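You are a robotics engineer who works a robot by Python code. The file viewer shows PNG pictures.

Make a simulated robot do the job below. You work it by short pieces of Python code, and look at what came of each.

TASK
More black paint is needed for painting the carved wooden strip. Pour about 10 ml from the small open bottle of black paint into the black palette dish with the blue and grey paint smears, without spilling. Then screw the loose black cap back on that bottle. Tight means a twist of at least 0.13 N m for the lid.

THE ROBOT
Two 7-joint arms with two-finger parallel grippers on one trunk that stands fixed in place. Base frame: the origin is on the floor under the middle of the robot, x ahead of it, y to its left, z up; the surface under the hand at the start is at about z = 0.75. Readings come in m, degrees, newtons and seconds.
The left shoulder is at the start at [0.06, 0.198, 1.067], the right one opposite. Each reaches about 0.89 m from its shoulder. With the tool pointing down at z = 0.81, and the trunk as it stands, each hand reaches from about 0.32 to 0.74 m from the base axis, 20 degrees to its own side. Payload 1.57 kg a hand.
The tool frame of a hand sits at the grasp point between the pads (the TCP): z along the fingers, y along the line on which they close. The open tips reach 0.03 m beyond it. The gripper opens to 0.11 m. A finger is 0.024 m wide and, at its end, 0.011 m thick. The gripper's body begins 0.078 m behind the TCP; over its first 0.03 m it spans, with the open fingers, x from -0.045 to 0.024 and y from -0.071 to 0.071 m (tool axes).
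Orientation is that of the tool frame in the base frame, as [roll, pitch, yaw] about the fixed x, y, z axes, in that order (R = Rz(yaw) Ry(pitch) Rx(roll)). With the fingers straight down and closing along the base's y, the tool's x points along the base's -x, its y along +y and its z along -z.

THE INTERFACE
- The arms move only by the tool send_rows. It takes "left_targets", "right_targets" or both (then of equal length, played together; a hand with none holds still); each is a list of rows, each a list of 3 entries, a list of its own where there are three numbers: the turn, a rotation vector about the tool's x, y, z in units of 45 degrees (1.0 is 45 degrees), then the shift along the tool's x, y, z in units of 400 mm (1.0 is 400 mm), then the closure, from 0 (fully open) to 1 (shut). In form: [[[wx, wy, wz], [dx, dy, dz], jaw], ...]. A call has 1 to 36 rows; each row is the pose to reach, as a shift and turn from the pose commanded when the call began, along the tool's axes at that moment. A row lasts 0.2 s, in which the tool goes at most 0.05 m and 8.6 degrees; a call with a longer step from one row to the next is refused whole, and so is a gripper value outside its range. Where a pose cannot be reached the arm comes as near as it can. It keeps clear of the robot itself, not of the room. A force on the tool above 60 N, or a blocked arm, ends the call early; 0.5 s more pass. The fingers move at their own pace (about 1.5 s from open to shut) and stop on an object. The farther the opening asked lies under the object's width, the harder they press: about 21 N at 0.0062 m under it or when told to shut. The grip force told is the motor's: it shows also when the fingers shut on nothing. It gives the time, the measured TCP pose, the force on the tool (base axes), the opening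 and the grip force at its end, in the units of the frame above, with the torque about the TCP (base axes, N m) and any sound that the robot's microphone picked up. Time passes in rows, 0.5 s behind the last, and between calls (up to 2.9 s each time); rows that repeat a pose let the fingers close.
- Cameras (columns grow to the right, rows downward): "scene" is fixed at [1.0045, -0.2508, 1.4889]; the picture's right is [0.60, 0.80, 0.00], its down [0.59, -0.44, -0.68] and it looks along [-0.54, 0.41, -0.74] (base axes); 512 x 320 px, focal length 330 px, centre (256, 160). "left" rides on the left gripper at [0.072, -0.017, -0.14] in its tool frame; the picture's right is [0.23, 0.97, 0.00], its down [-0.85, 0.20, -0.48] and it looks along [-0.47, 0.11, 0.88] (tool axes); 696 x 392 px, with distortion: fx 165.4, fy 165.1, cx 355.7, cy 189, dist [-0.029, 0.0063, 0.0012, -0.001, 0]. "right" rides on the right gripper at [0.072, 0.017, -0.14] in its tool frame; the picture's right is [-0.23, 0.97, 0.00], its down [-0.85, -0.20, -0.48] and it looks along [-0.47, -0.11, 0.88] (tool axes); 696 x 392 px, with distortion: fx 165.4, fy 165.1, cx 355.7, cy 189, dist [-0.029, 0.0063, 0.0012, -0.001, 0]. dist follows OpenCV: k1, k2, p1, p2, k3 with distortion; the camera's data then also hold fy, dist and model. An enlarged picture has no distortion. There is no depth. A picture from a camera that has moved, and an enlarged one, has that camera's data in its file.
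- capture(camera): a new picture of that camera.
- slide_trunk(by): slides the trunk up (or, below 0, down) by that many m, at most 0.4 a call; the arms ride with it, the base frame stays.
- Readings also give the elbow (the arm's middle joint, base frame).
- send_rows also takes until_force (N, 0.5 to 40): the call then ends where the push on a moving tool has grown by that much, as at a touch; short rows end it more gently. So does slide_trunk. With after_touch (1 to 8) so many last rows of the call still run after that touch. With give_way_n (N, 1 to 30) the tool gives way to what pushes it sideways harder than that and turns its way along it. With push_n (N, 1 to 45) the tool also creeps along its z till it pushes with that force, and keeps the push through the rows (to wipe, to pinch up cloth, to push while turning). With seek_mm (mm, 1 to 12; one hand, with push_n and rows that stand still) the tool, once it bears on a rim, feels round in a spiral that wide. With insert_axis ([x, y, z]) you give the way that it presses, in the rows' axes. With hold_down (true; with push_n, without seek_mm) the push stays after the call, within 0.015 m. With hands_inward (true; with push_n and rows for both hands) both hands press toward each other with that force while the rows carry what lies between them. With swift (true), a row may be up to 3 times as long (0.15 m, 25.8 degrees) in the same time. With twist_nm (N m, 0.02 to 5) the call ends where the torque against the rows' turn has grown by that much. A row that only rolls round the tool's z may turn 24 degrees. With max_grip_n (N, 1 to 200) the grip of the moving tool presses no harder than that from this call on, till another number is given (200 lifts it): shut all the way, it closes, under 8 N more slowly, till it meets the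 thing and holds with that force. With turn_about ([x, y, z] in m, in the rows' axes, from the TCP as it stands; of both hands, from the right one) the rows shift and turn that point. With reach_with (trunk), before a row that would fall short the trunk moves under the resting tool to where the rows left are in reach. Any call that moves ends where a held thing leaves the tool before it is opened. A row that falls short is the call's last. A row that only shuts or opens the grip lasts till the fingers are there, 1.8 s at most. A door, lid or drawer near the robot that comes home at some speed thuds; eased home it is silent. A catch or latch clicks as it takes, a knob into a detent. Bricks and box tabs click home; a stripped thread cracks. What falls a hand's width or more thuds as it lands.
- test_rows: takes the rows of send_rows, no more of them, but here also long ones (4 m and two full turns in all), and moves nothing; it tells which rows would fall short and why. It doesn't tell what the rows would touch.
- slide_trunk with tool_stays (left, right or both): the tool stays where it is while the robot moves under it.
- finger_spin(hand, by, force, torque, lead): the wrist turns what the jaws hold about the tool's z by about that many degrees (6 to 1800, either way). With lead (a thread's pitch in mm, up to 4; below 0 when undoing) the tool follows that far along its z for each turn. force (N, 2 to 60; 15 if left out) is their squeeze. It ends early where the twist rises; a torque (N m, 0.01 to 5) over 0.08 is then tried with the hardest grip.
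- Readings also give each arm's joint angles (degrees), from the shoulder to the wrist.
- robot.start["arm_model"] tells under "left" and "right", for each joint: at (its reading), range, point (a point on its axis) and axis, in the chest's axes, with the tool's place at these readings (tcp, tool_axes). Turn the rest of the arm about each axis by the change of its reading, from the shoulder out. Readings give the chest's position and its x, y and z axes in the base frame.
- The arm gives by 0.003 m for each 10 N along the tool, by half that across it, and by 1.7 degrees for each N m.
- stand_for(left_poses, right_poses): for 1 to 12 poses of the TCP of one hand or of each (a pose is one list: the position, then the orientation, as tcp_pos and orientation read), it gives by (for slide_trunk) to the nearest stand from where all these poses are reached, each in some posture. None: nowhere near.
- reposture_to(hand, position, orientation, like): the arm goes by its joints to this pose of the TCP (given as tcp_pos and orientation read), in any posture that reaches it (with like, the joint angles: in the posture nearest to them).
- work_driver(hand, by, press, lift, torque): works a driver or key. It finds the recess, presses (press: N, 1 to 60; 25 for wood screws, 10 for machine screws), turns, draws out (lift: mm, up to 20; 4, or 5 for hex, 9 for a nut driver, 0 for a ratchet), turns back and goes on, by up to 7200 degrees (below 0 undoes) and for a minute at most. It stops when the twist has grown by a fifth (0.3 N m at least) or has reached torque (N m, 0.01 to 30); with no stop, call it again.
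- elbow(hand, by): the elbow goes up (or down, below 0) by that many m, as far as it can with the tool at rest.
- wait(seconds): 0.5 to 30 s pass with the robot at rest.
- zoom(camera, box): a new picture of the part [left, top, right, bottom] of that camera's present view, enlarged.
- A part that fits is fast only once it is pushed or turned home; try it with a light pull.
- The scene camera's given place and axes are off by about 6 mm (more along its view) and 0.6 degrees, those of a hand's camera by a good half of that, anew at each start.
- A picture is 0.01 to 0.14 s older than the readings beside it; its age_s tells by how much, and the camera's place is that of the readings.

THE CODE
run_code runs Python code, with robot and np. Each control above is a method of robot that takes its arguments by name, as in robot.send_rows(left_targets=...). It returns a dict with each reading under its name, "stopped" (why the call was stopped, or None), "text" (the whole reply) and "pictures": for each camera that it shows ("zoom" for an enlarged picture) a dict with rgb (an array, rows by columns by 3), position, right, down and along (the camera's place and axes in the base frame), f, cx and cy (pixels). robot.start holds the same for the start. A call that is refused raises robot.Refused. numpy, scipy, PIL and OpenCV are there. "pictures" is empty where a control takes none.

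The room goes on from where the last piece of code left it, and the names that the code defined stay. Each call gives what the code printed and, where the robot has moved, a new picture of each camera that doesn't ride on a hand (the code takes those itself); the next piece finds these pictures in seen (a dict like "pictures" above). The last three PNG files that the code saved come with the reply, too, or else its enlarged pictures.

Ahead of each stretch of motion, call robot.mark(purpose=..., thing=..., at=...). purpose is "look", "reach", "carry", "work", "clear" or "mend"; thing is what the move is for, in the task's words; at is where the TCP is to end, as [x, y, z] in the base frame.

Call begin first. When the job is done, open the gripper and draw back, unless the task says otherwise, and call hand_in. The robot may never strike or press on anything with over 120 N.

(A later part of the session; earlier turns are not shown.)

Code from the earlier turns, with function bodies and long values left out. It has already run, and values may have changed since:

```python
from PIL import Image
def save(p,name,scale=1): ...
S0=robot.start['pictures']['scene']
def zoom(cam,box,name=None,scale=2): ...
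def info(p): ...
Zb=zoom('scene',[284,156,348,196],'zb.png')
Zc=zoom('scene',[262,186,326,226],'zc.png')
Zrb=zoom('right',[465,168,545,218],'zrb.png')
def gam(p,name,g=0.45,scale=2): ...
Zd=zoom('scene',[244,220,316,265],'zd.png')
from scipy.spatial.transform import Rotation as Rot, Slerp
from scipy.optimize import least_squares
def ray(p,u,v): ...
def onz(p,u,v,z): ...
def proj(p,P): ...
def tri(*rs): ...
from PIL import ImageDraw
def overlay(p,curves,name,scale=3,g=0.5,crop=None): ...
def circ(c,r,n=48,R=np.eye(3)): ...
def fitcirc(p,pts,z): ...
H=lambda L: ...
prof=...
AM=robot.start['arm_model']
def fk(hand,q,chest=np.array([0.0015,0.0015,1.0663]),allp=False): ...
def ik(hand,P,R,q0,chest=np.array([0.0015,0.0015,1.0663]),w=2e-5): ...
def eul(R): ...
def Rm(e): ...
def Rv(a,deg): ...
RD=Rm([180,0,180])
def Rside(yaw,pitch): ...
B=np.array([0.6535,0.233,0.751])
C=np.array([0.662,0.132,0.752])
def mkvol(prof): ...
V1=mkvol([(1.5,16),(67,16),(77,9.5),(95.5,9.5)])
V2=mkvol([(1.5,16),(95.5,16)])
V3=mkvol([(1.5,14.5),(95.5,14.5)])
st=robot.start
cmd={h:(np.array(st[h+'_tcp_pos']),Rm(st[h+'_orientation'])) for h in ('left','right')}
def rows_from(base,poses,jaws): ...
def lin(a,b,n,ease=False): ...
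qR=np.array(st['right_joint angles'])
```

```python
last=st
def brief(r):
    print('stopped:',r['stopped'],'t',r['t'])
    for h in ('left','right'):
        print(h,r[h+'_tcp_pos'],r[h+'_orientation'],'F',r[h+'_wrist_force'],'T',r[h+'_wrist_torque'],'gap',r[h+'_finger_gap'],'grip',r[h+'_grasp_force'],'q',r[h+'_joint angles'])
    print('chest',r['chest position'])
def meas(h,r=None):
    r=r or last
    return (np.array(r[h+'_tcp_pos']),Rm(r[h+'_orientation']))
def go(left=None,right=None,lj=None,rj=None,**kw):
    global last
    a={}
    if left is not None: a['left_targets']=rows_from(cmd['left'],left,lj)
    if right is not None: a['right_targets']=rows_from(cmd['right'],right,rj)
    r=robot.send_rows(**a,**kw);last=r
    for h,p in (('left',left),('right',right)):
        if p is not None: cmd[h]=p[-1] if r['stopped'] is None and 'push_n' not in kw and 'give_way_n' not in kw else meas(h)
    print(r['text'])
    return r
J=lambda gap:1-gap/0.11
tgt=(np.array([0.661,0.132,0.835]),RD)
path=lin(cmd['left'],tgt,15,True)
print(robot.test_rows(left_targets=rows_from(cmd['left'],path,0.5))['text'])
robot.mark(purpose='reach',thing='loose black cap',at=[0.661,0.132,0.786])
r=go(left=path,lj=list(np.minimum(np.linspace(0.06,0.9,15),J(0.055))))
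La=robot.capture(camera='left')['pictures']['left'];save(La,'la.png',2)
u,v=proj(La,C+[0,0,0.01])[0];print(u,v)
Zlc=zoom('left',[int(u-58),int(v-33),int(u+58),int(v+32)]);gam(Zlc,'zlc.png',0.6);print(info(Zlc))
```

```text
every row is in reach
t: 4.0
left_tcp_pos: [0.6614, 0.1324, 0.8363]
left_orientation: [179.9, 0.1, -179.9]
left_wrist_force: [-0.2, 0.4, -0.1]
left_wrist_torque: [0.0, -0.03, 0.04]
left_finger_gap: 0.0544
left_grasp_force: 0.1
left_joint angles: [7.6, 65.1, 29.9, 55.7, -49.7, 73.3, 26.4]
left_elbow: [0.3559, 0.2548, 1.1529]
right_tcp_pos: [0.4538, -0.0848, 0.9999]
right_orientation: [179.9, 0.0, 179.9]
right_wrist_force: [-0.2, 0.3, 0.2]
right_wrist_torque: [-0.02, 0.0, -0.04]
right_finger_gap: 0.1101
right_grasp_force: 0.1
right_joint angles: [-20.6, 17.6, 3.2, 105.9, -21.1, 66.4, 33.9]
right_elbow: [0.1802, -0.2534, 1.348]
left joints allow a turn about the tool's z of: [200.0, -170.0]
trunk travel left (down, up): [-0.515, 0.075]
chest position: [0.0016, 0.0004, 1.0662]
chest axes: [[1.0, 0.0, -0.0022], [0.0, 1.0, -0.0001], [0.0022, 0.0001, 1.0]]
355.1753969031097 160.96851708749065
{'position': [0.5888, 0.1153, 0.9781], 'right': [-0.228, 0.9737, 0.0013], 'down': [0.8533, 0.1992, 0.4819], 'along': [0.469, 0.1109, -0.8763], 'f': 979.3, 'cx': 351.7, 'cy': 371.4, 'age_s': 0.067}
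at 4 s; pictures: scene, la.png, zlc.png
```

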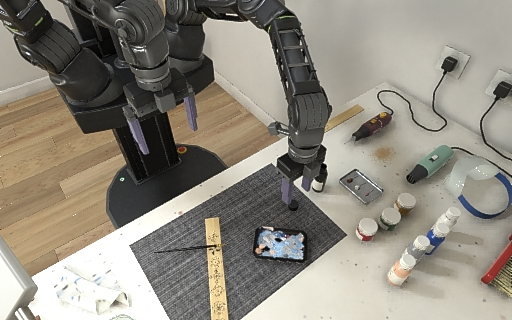

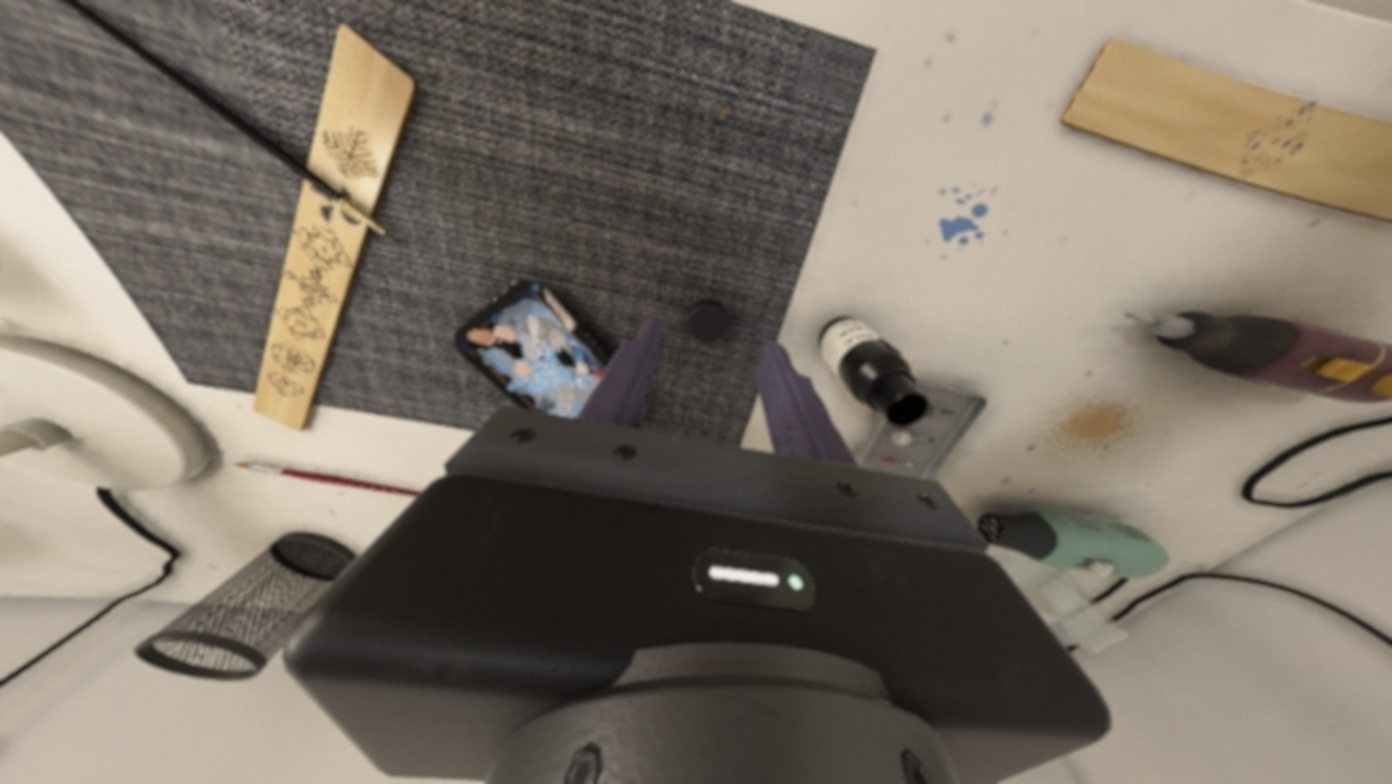

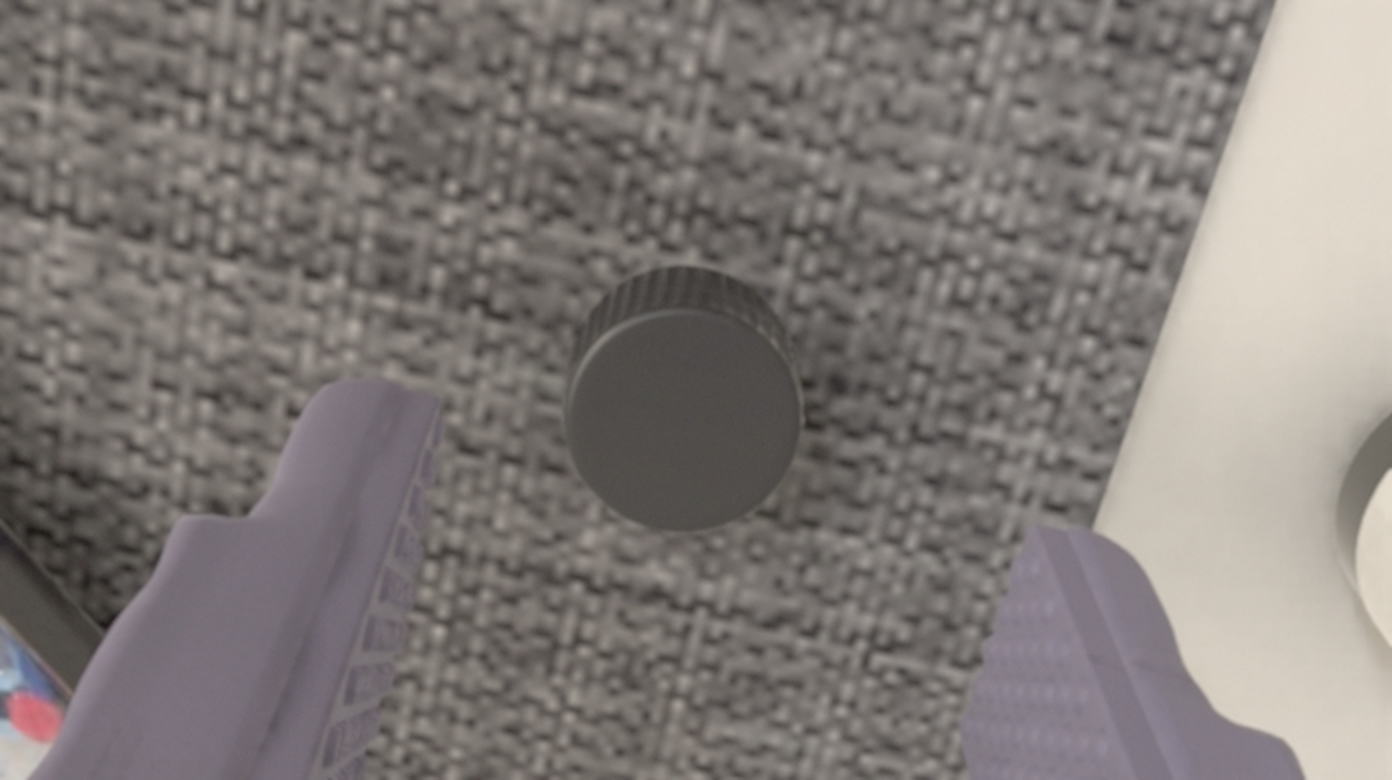

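```python
def zat(cam,P,w,base=None):
    if base is None: base=S0 if cam=='scene' else robot.capture(camera=cam)['pictures'][cam]
    u,v=proj(base,P)[0];asp=320/512 if cam=='scene' else 392/696
    h=w*asp
    return zoom(cam,[int(round(u-w/2)),int(round(v-h/2)),int(round(u-w/2))+w,int(round(v-h/2))+int(round(h))])
Zlb=zat('left',B+[0,0,0.06],124,La);gam(Zlb,'zlb.png',0.6);print(info(Zlb))
Zsf=zat('scene',[0.661,0.132,0.80],80);print(info(Zsf))
def tips(h,gap,pose=None):
    P,R=pose or meas(h);out=[]
    for s in (-1,1):
        for x in np.linspace(-0.012,0.012,9): out.append([x,s*gap/2,0.03])
        for z in np.linspace(-0.03,0.03,21):
            out.append([0.012,s*gap/2,z]);out.append([-0.012,s*gap/2,z])
    return P+np.array(out)@R.T
for z in (0.769,0.771,0.773):
    print(z,'L',fitcirc(Zlc,H([(566,420),(804,418),(684,532),(686,308),(600,340),(770,497),(600,499),(770,341)]),z),'S',fitcirc(Zc,H([(425,283),(590,291),(510,220),(505,354),(450,237),(567,240),(565,335),(448,332)]),z))
print('L bottom',fitcirc(Zlc,H([(575,360),(600,301),(640,273),(683,265),(730,276),(768,305),(792,352)]),0.752))
print('S bottom',fitcirc(Zc,H([(419,335),(430,372),(460,397),(500,406),(545,396),(572,373),(583,345)]),0.752))
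overlay(Zsf,[tips('left',0.0544),circ([0.6615,0.132,0.771],0.0135)],'o1.png',3,0.7)
overlay(Zlc,[tips('left',0.0544),circ([0.6615,0.132,0.771],0.0135)],'o2.png',2,0.6)
```

```text
{'position': [0.5888, 0.1153, 0.9781], 'right': [-0.228, 0.9737, 0.0013], 'down': [0.8533, 0.1992, 0.4819], 'along': [0.469, 0.1109, -0.8763], 'f': 897.8, 'cx': -130.7, 'cy': 201.4, 'age_s': 0.067}
{'position': [1.0045, -0.2508, 1.4889], 'right': [0.5991, 0.8006, 0.0], 'down': [0.59, -0.4415, -0.676], 'along': [-0.5412, 0.405, -0.7369], 'f': 2115.5, 'cx': 6.4, 'cy': -76.8, 'age_s': 0.095}
0.769 L (array([0.6614, 0.1304, 0.0132]), np.float64(0.0001526297480725792)) S (array([0.6609, 0.1305, 0.0135]), np.float64(0.0005185106008339119))
0.771 L (array([0.6608, 0.1303, 0.0131]), np.float64(0.00015116987495353632)) S (array([0.6618, 0.1294, 0.0135]), np.float64(0.0005170700931756266))
0.773 L (array([0.6601, 0.1301, 0.013 ]), np.float64(0.00014971000183106216)) S (array([0.6628, 0.1283, 0.0134]), np.float64(0.0005156295855197786))
L bottom (array([0.6614, 0.1301, 0.0131]), np.float64(9.273453942573728e-05))
S bottom (array([0.6599, 0.1314, 0.0137]), np.float64(0.00027557224878767793))
at 4 s; pictures: zlb.png, o1.png, o2.png
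```

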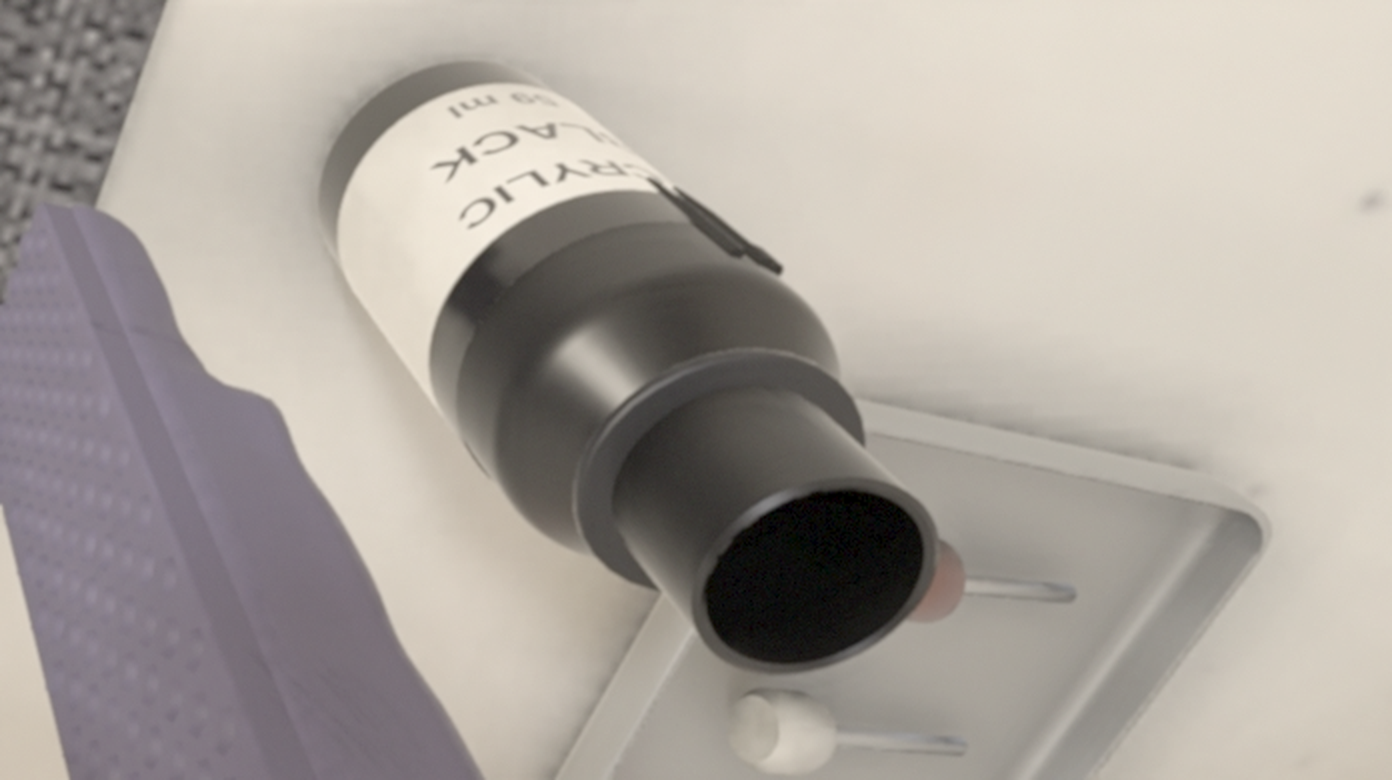

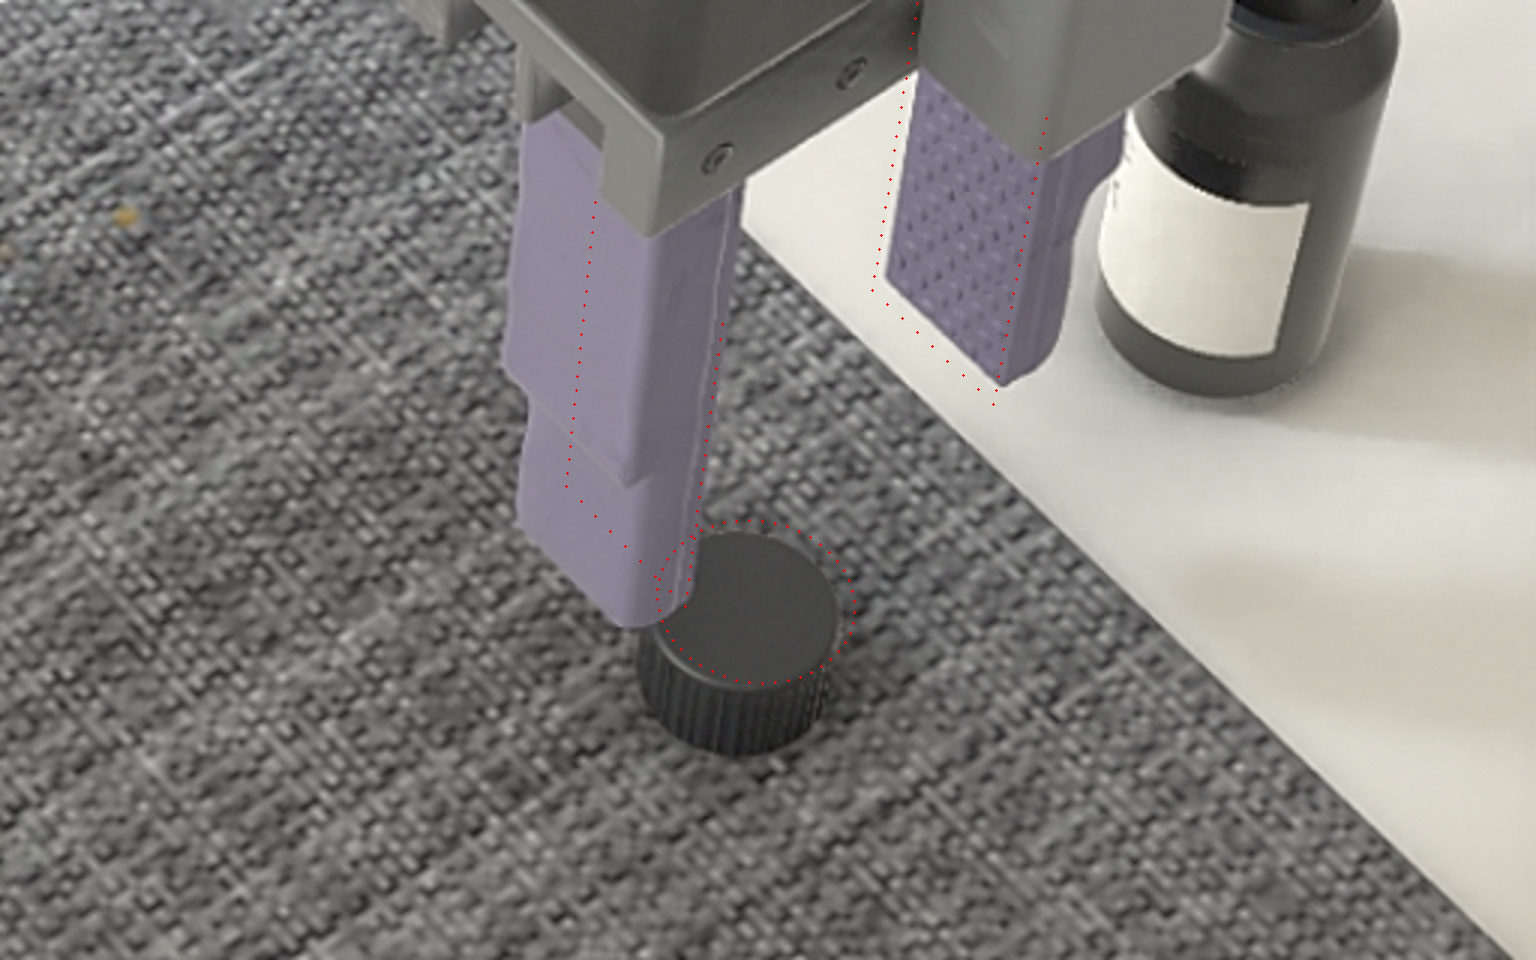

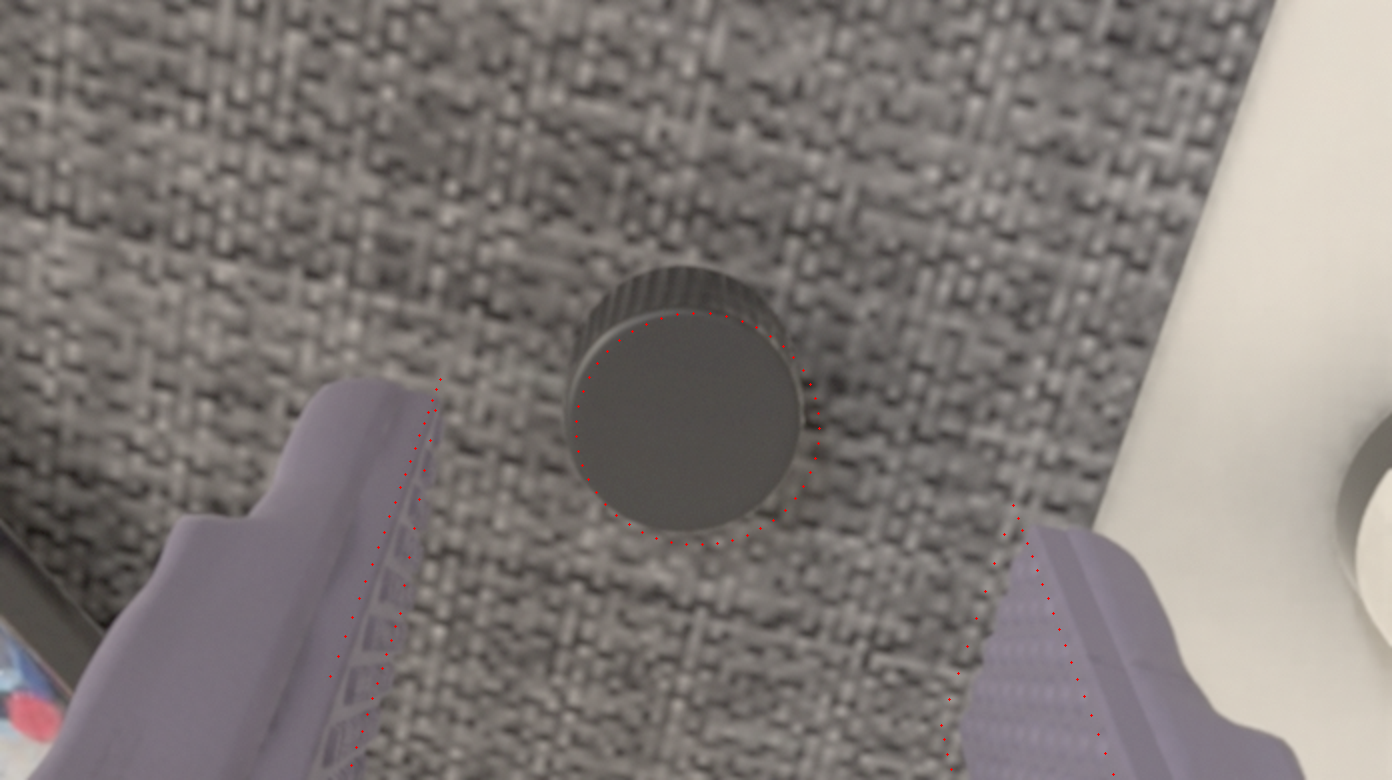

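```python
for z in (0.845,0.847):
    print(z,'left mouth',fitcirc(Zlb,H([(693,600),(937,550),(850,478),(785,673),(735,522),(885,640),(915,498),(720,655)]),z))
print('left base',fitcirc(Zlb,H([(320,200),(332,145),(375,95),(425,67),(470,61),(520,71)]),0.751))
robot.mark(purpose='reach',thing='loose black cap',at=[0.6603,0.1298,0.783])
tgt=(np.array([0.6603,0.1298,0.783]),RD)
path=lin(cmd['left'],tgt,5,True)+[tgt,tgt]
r=go(left=path,lj=[J(0.052),J(0.048),J(0.044),J(0.042),J(0.042),J(0.042),1.0])
Lb=robot.capture(camera='left')['pictures']['left']
Zl=zat('left',[0.6605,0.13,0.765],116,Lb);gam(Zl,'o2.png',0.6);print(info(Zl))
Zs=zat('scene',[0.6605,0.13,0.775],64);gam(Zs,'o1.png',0.6)
```

```text
0.845 left mouth (array([0.6557, 0.23  , 0.0106]), np.float64(0.00018899587497846204))
0.847 left mouth (array([0.6546, 0.2283, 0.0104]), np.float64(0.00018615596684090803))
left base (array([0.6552, 0.2292, 0.0168]), np.float64(0.00011196691483220805))
t: 5.9
left_tcp_pos: [0.6613, 0.1316, 0.785]
left_orientation: [-179.8, 0.2, -179.8]
left_wrist_force: [-0.5, 0.1, -0.8]
left_mean force: [-0.16, -0.11, -0.2]
left_wrist_torque: [0.03, 0.01, 0.0]
left_finger_gap: 0.026
left_grasp_force: 21.2
left_joint angles: [8.3, 69.5, 27.8, 55.6, -50.4, 68.2, 26.6]
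left_elbow: [0.3594, 0.2478, 1.1294]
right_tcp_pos: [0.4539, -0.0849, 0.9999]
right_orientation: [179.9, 0.0, 179.9]
right_wrist_force: [-0.9, -0.7, 0.4]
right_mean force: [0.01, 0.05, 0.11]
right_wrist_torque: [-0.03, 0.0, -0.02]
right_finger_gap: 0.1101
right_grasp_force: 0.0
right_joint angles: [-20.6, 17.6, 3.2, 105.9, -21.1, 66.4, 33.9]
right_elbow: [0.1802, -0.2534, 1.348]
left joints allow a turn about the tool's z of: [200.0, -170.0]
trunk travel left (down, up): [-0.515, 0.075]
chest position: [0.0017, 0.0004, 1.0661]
chest axes: [[1.0, 0.0, -0.0022], [0.0, 1.0, -0.0001], [0.0022, 0.0001, 1.0]]
{'position': [0.5888, 0.1136, 0.9256], 'right': [-0.2288, 0.9734, -0.0044], 'down': [0.8538, 0.2028, 0.4794], 'along': [0.4676, 0.106, -0.8776], 'f': 983.2, 'cx': 345.6, 'cy': 263.9, 'age_s': 0.076}
at 6 s; pictures: scene, o2.png, o1.png
```

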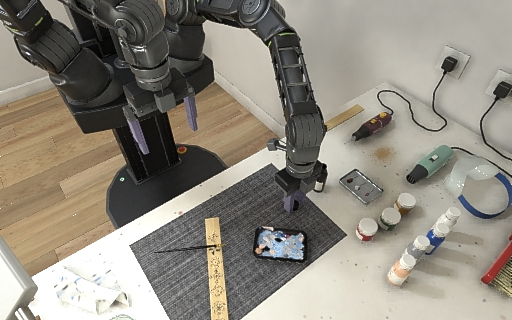

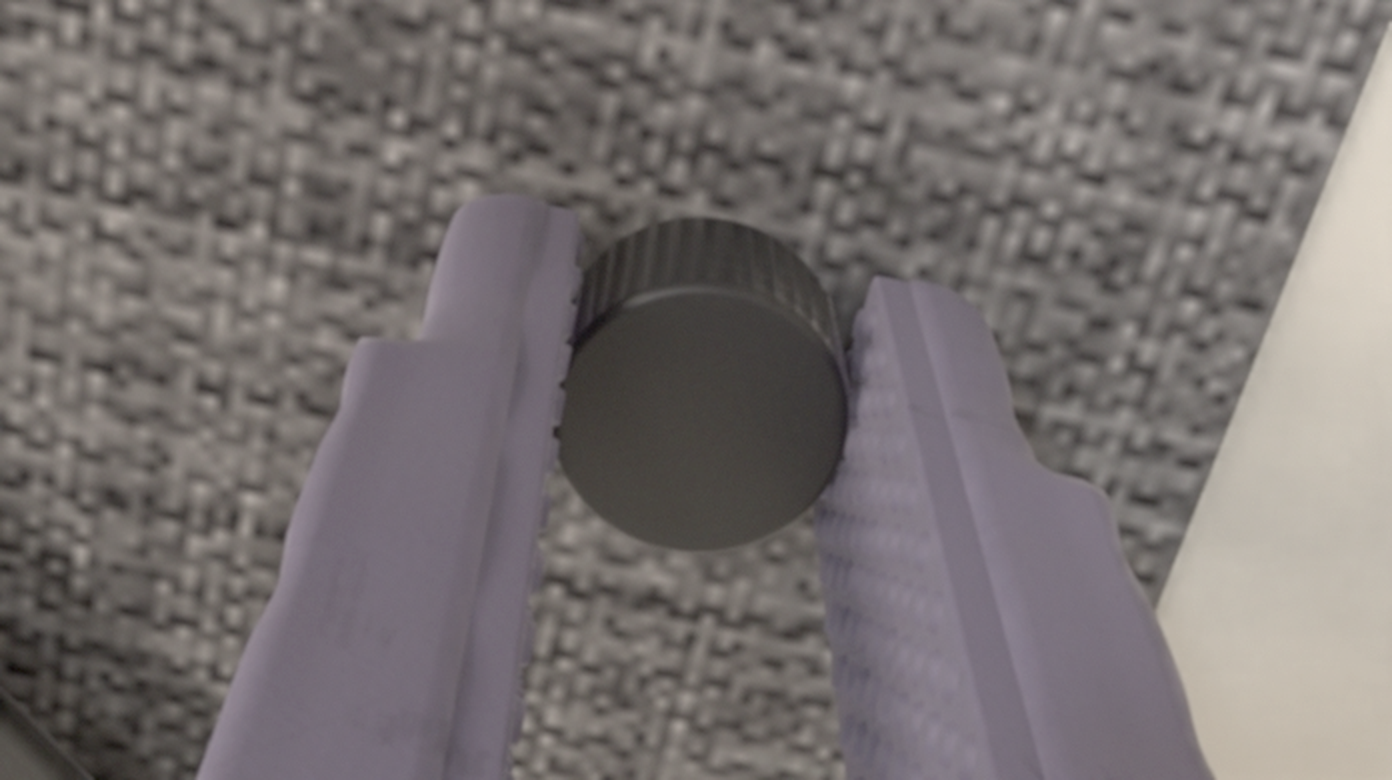

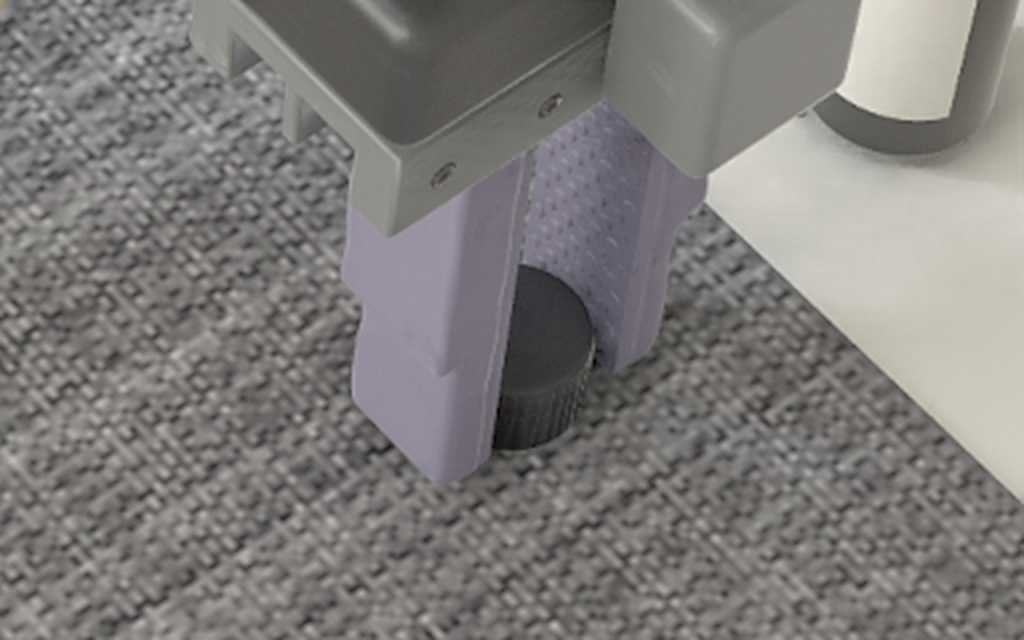

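```python
Zcap_hold=Zl;Lgrasp=meas('left')
for z in (0.769,0.771):
    print(z,fitcirc(Zl,H([(556,420),(848,412),(700,550),(702,284),(598,325),(805,511),(597,512),(806,323)]),z))
print('bottom',fitcirc(Zl,H([(590,268),(630,234),(700,217),(760,229),(805,260),(830,300)]),0.752))
Zld=zat('left',[0.705,0.02,0.76],124,Lb);gam(Zld,'o2.png',0.6);print(info(Zld));gam(Zd,'o1.png',0.5)
B=np.array([0.6540,0.2305,0.750])
GH=0.039;GO=0.008
Rg=Rside(35,30);G=(B+[0,0,GH]-GO*Rg[:,2],Rg)
bo=Rg.T@(B-G[0]);ba=Rg.T@np.array([0,0,1.])   # bottle base and axis in the tool frame
def pourR(th,psi=20,pit=30):
    from scipy.optimize import brentq
    f=lambda a:np.degrees(np.arccos(np.clip((Rside(psi,pit)@Rv([0,0,1],a)@ba)[2],-1,1)))-th
    a=0 if f(0)>=0 else brentq(f,0,150)
    return Rside(psi,pit)@Rv([0,0,1],a)
def lipof(pose,r=0.010):
    P,R=pose;a=R@ba;d=np.array([0,0,-1.])+a*a[2];d/=max(np.linalg.norm(d),1e-9)
    return P+R@bo+a*0.0955+d*r
def pourpose(th,lip,**k):
    R=pourR(th,**k);return (np.array(lip)-lipof((np.zeros(3),R)),R)
cmd['right']=meas('right')
pre=(G[0]-0.08*Rg[:,2],Rg)
seq=lin(cmd['right'],pre,8)+[G,(G[0]+[0,0,0.05],Rg)]
seq+=lin(seq[-1],pourpose(30,[0.73,0.03,0.875]),5)+[pourpose(t,[0.73,0.03,z]) for t,z in ((40,0.865),(50,0.855),(60,0.84),(70,0.825),(80,0.812),(90,0.805),(95,0.80))]
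print(robot.test_rows(right_targets=rows_from(cmd['right'],seq,0))['text'])
q=qR.copy()
for p in seq:
    q,e=ik('right',*p,q);print(q.round(0),round(e,4),p[0])
```

```text
0.769 (array([0.6617, 0.131 , 0.0129]), np.float64(0.00012735293934559508))
0.771 (array([0.6608, 0.1308, 0.0128]), np.float64(0.00012572646463995113))
bottom (array([0.662 , 0.131 , 0.0132]), np.float64(4.273984465400643e-05))
{'position': [0.5888, 0.1136, 0.9256], 'right': [-0.2288, 0.9734, -0.0044], 'down': [0.8538, 0.2028, 0.4794], 'along': [0.4676, 0.106, -0.8776], 'f': 898.9, 'cx': 904.9, 'cy': 190.4, 'age_s': 0.076}
every row is in reach
[-22.  20.   4. 109. -25.  55.  35.] 0.0 [ 0.4711 -0.0509  0.979 ]
[-24.  22.   3. 112. -30.  44.  39.] 0.0 [ 0.4883 -0.017   0.9582]
[-28.  26.   1. 114. -38.  32.  44.] 0.0 [0.5055 0.017  0.9373]
[-36.  31.  -7. 115. -49.  19.  54.] 0.0 [0.5227 0.0509 0.9164]
[-56.  41. -29. 115. -47.   1.  58.] 0.0 [0.5399 0.0849 0.8956]
[-66.  55. -41. 113. -35. -15.  54.] 0.0 [0.5572 0.1189 0.8747]
[-70.  67. -45. 109. -24. -27.  49.] 0.0 [0.5744 0.1528 0.8539]
[-70.  78. -46. 103. -14. -36.  44.] 0.0 [0.5916 0.1868 0.833 ]
[-61.  88. -44.  81. -15. -27.  46.] 0.0 [0.6483 0.2265 0.793 ]
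[-62.  80. -43.  85. -20. -25.  47.] 0.0 [0.6483 0.2265 0.843 ]
[-60.  79. -43.  87. -16. -26.  50.] 0.0 [0.6619 0.194  0.8414]
[-57.  78. -43.  88. -14. -27.  53.] 0.0 [0.6755 0.1615 0.8398]
[-54.  76. -42.  89. -11. -27.  56.] 0.0 [0.6892 0.1289 0.8382]
[-50.  74. -40.  90. -10. -27.  59.] 0.0 [0.7028 0.0964 0.8367]
[-46.  72. -39.  90.  -9. -26.  63.] 0.0 [0.7164 0.0639 0.8351]
[-44.  71. -35.  88.  -5. -25.  68.] 0.0 [0.7175 0.0712 0.8321]
[-41.  71. -31.  87.  -1. -24.  73.] 0.0 [0.7197 0.0772 0.8303]
[-38.  71. -27.  85.   3. -24.  78.] 0.0 [0.723  0.0816 0.8244]
[-35.  71. -23.  83.   6. -23.  83.] 0.0 [0.7273 0.084  0.8191]
[-31.  71. -19.  82.   9. -23.  89.] 0.0 [0.7324 0.0843 0.816 ]
[-27.  70. -14.  80.  12. -23.  95.] 0.0 [0.7384 0.0821 0.819 ]
[-25.  70. -11.  80.  13. -23.  98.] 0.0 [0.7416 0.08   0.8189]
at 6 s; pictures: scene, o2.png, o1.png
```

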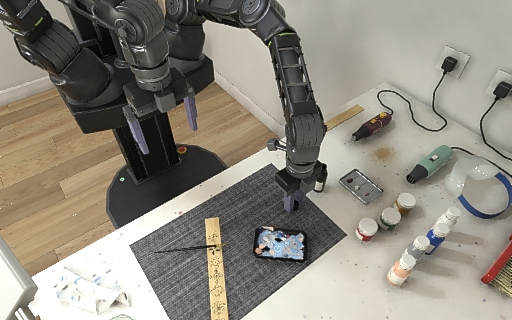

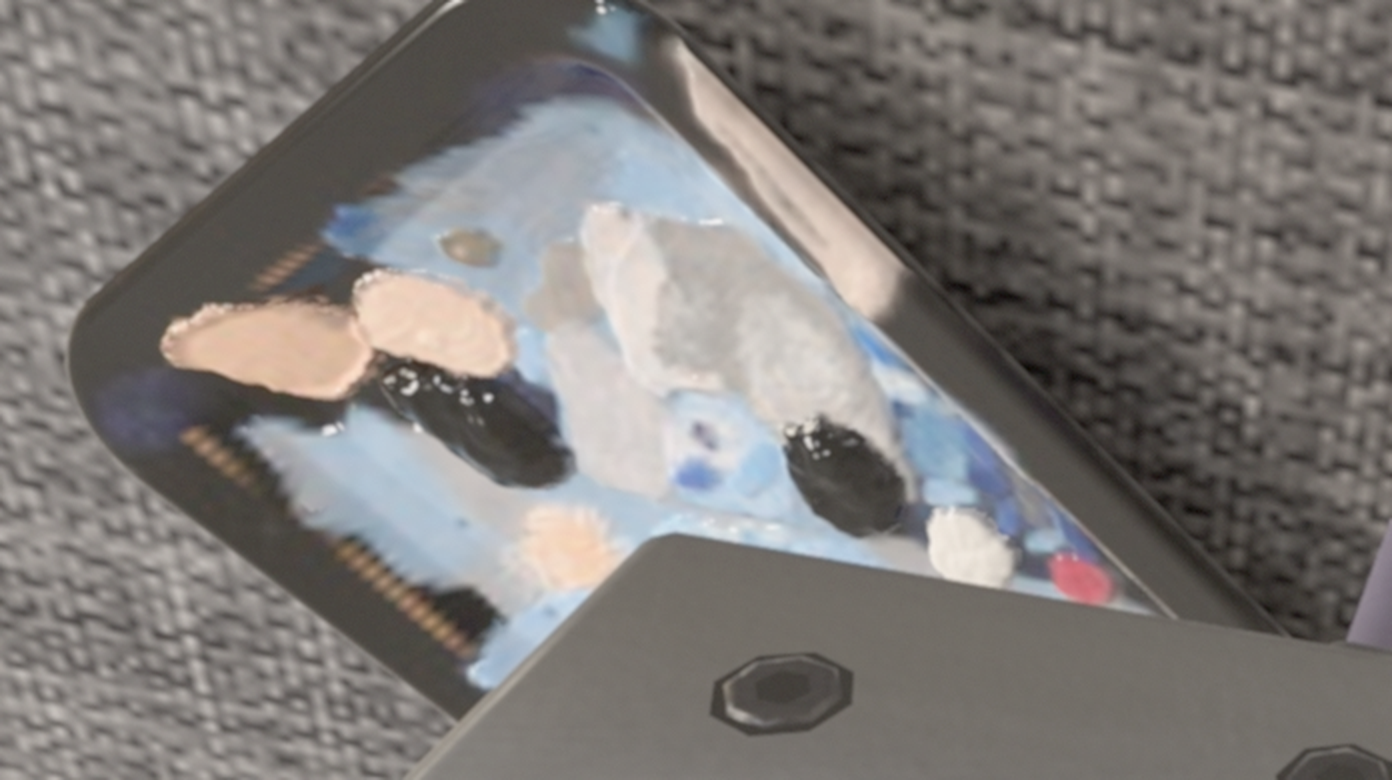

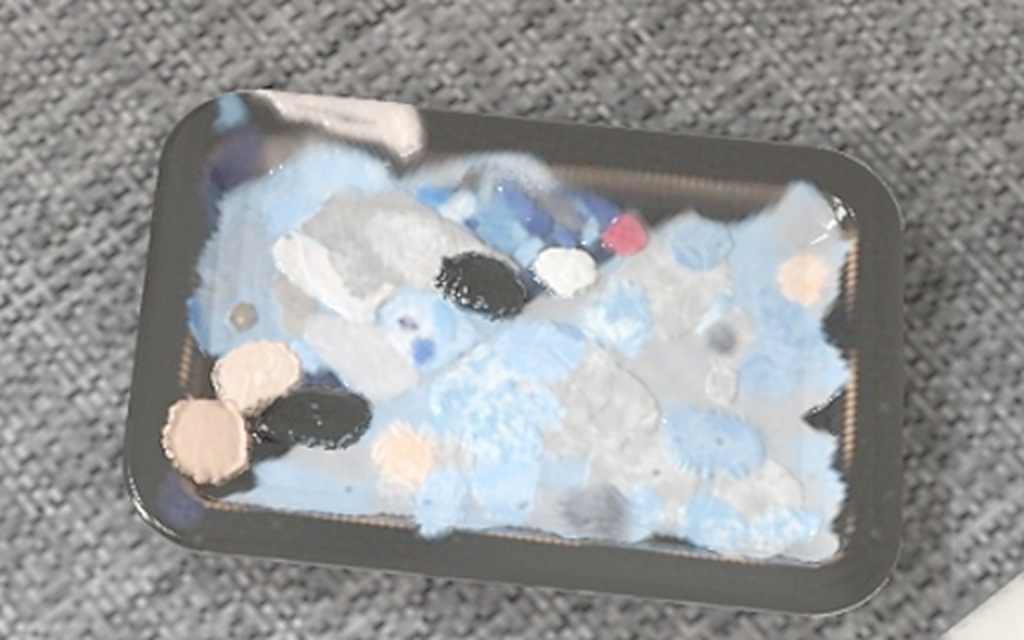

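```python
for n,a,b in [('rim blue',(231,112),(612,35)),('rim smear end',(412,104),(900,266)),('floor blue dot',(422,351),(697,474)),('floor grey dot',(407,323),(705,434)),('red',(626,235),(1081,578)),('olive',(243,316),(470,246)),('orange',(405,456),(565,548))]:
    print(n,tri(ray(Zd,a[0]/2,a[1]/2),ray(Zld,b[0]/2,b[1]/2)))
def bez(pts,R0_,R1_,n,rs=(0,1)):
    from scipy.special import comb
    pts=np.array(pts);k=len(pts)-1
    tt=np.linspace(0,1,400);cur=sum(comb(k,i)*((1-tt)**(k-i)*tt**i)[:,None]*pts[i] for i in range(k+1))
    L=np.r_[0,np.cumsum(np.linalg.norm(np.diff(cur,axis=0),axis=1))];L/=L[-1]
    u=np.arange(1,n+1)/n;s=0.25*u+0.75*(0.5-0.5*np.cos(np.pi*u))
    rv=Rot.from_matrix(R0_.T@R1_).as_rotvec();out=[]
    for x in s:
        w=np.clip((x-rs[0])/(rs[1]-rs[0]),0,1)
        out.append((np.array([np.interp(x,L,cur[:,j]) for j in range(3)]),R0_@Rot.from_rotvec(rv*w).as_matrix()))
    return out
def steps(base,path):
    ps=[base]+path
    return round(max(np.linalg.norm(b[0]-a[0]) for a,b in zip(ps,ps[1:])),4),round(max(np.degrees(Rot.from_matrix(a[1].T@b[1]).magnitude()) for a,b in zip(ps,ps[1:])),2)
RLW=Rv([0,0,1],125)@RD
cmd['left']=meas('left');cmd['right']=meas('right')
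p0=cmd['left'][0];park=np.array([0.565,0.345,0.925])
lp=bez([p0,p0+[0,0,0.13],[0.55,0.17,0.925],park],cmd['left'][1],Rv([0,0,1],60)@RD,15,(0.25,1))
rp=bez([cmd['right'][0],[0.48,0.05,0.94],pre[0]-0.06*Rg[:,2],pre[0]],cmd['right'][1],Rg,15,(0,0.9))
lp2=lp+[lp[-1]]*6;rp2=[cmd['right']]*6+rp
print(steps(cmd['left'],lp2),steps(cmd['right'],rp2),[round(np.linalg.norm(a[0]-b[0]),2) for a,b in zip(lp2,rp2)])
t=robot.test_rows(left_targets=rows_from(cmd['left'],lp2,1),right_targets=rows_from(cmd['right'],rp2,0));print(t['text'])
if 'every row is in reach' in t['text']:
    robot.mark(purpose='reach',thing='small open bottle of black paint',at=G[0].round(4).tolist())
    r=go(left=lp2,lj=1,right=rp2,rj=[0]*6+list(np.minimum(np.linspace(0.04,0.6,15),J(0.066))))
    Ra=robot.capture(camera='right')['pictures']['right'];save(Ra,'ra.png',2)
    Zs=zat('scene',[0.56,0.17,0.82],160);gam(Zs,'o1.png',0.6)
```

```text
rim blue (array([0.6641, 0.0174, 0.7657]), [np.float64(0.00012340013740797285), np.float64(0.00012340013740807777)])
rim smear end (array([0.6819, 0.0434, 0.7662]), [np.float64(0.00013869933136946138), np.float64(0.00013869933136934155)])
floor blue dot (array([0.7172, 0.0179, 0.7584]), [np.float64(0.00012015949738066992), np.float64(0.00012015949738079145)])
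floor grey dot (array([0.7116, 0.0192, 0.7586]), [np.float64(0.0001339439559228211), np.float64(0.0001339439559227964)])
red (array([0.7213, 0.0598, 0.759 ]), [np.float64(0.0001528956285386732), np.float64(0.00015289562853859038)])
olive (array([ 0.6939, -0.0027,  0.7589]), [np.float64(0.00010167564969665782), np.float64(0.00010167564969647723)])
orange (array([0.7306, 0.0032, 0.7588]), [np.float64(4.013229847709327e-05), np.float64(4.0132298477206324e-05)])
(np.float64(0.0313), np.float64(7.58)) (np.float64(0.0335), np.float64(7.25)) [np.float64(0.36), np.float64(0.36), np.float64(0.35), np.float64(0.33), np.float64(0.32), np.float64(0.31), np.float64(0.31), np.float64(0.3), np.float64(0.3), np.float64(0.3), np.float64(0.3), np.float64(0.29), np.float64(0.28), np.float64(0.27), np.float64(0.25), np.float64(0.23), np.float64(0.21), np.float64(0.2), np.float64(0.19), np.float64(0.19), np.float64(0.18)]
every row is in reach
t: 11.4
left_tcp_pos: [0.5646, 0.3431, 0.9253]
left_orientation: [179.9, 0.0, -120.3]
left_wrist_force: [-0.1, -0.2, -0.3]
left_wrist_torque: [0.0, 0.0, 0.01]
left_finger_gap: 0.026
left_grasp_force: 20.9
left_joint angles: [27.5, 33.1, 23.6, 81.8, -35.3, 68.6, 65.6]
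left_elbow: [0.2404, 0.3558, 1.2645]
right_tcp_pos: [0.5901, 0.1874, 0.8327]
right_orientation: [-179.7, 59.9, -144.7]
right_wrist_force: [1.1, 0.5, -0.2]
right_wrist_torque: [0.0, 0.01, -0.01]
right_finger_gap: 0.0661
right_grasp_force: 0.0
right_joint angles: [-80.7, 90.6, -59.0, 103.1, -19.0, -39.6, 67.5]
right_elbow: [0.1443, 0.0919, 1.148]
left joints allow a turn about the tool's z of: [250.0, -120.0]
right joints allow a turn about the tool's z of: [300.0, -10.0]
trunk travel left (down, up): [-0.515, 0.075]
chest position: [0.0015, 0.0008, 1.0659]
chest axes: [[1.0, 0.0, -0.0018], [0.0, 1.0, -0.0016], [0.0018, 0.0016, 1.0]]
at 11 s; pictures: scene, ra.png, o1.png
```

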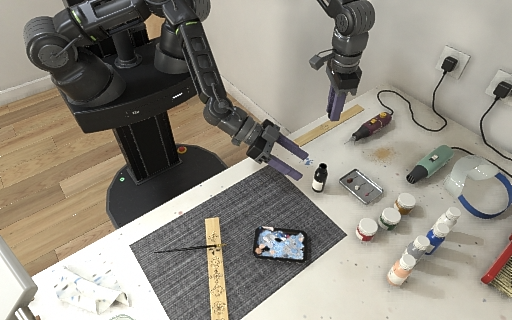

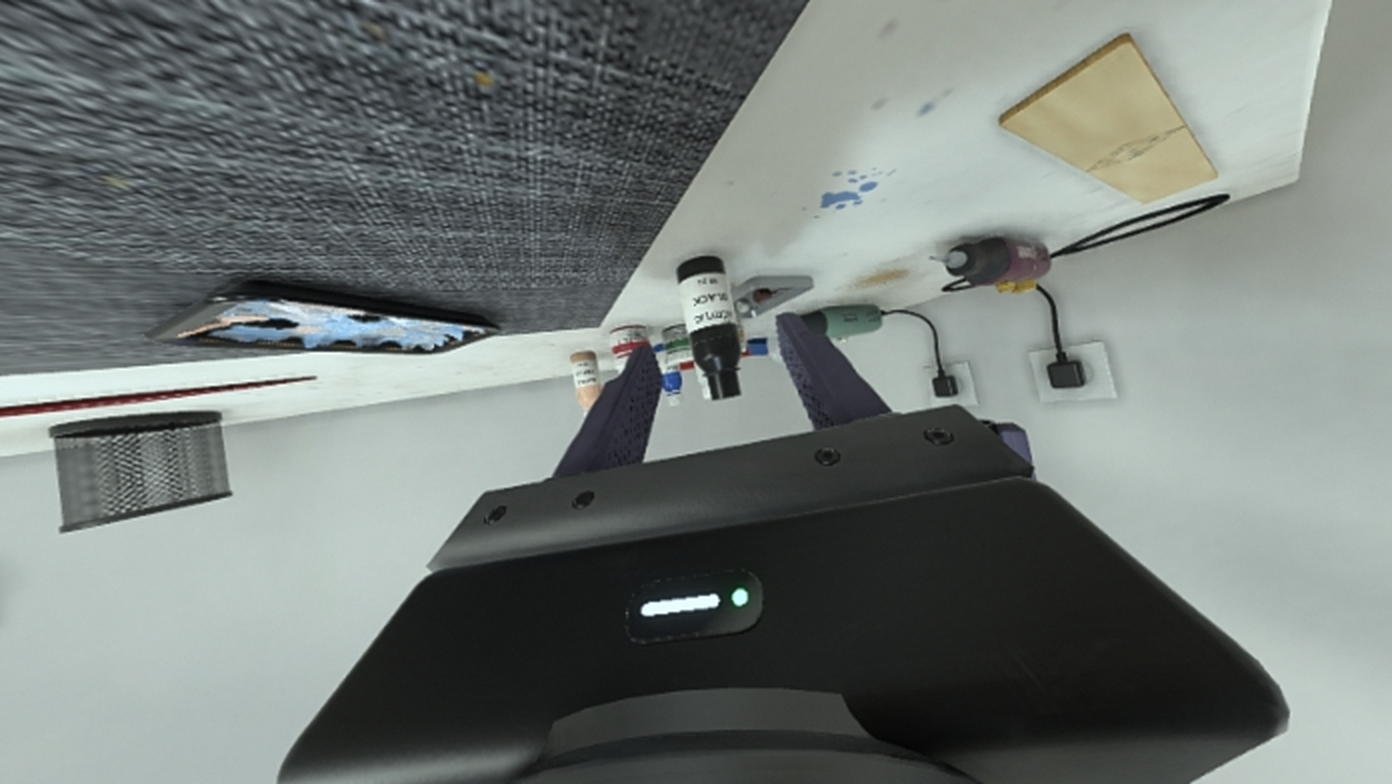

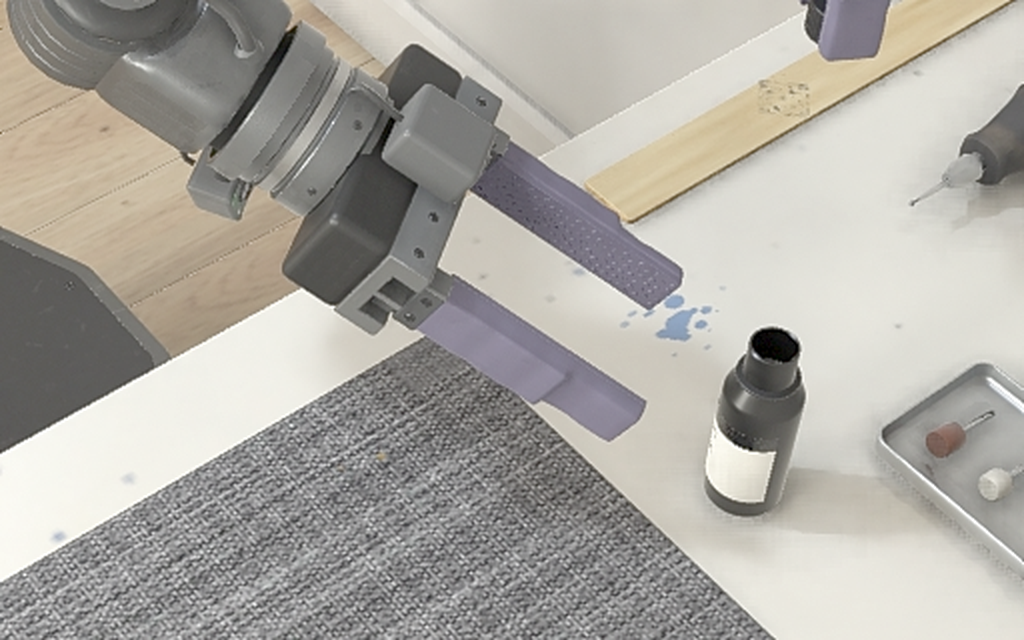

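```python
Zr=zat('right',B+[0,0,0.05],140,Ra);print(info(Zr))
prof=[(0.0,0.016),(0.002,0.017),(0.067,0.017),(0.078,0.0135),(0.0955,0.0105)]
overlay(Zr,[circ(B+[0,0,h],r) for h,r in prof]+[tips('right',0.0661)],'o1.png',2,0.5)
P,R=meas('left')
Zs=zat('scene',P+R@[0.03,0,-0.09],180)
cam=P+R@[0.072,-0.017,-0.14]
overlay(Zs,[np.array([cam+R@[x,0,0] for x in np.arange(0,0.051,0.01)]),np.array([cam+R@[0,0,-x] for x in np.arange(0,0.051,0.01)]),tips('left',0.026)],'o2.png',3,0.7)
Lc=robot.capture(camera='left')['pictures']['left'];save(Lc,'o3.png',2)
```

```text
{'position': [0.4521, 0.1109, 0.8403], 'right': [-0.4652, 0.8641, 0.1921], 'down': [0.1247, -0.151, 0.9807], 'along': [0.8764, 0.4802, -0.0375], 'f': 805.5, 'cx': 341.0, 'cy': 305.9, 'age_s': 0.069}
at 11 s; pictures: o1.png, o2.png, o3.png
```

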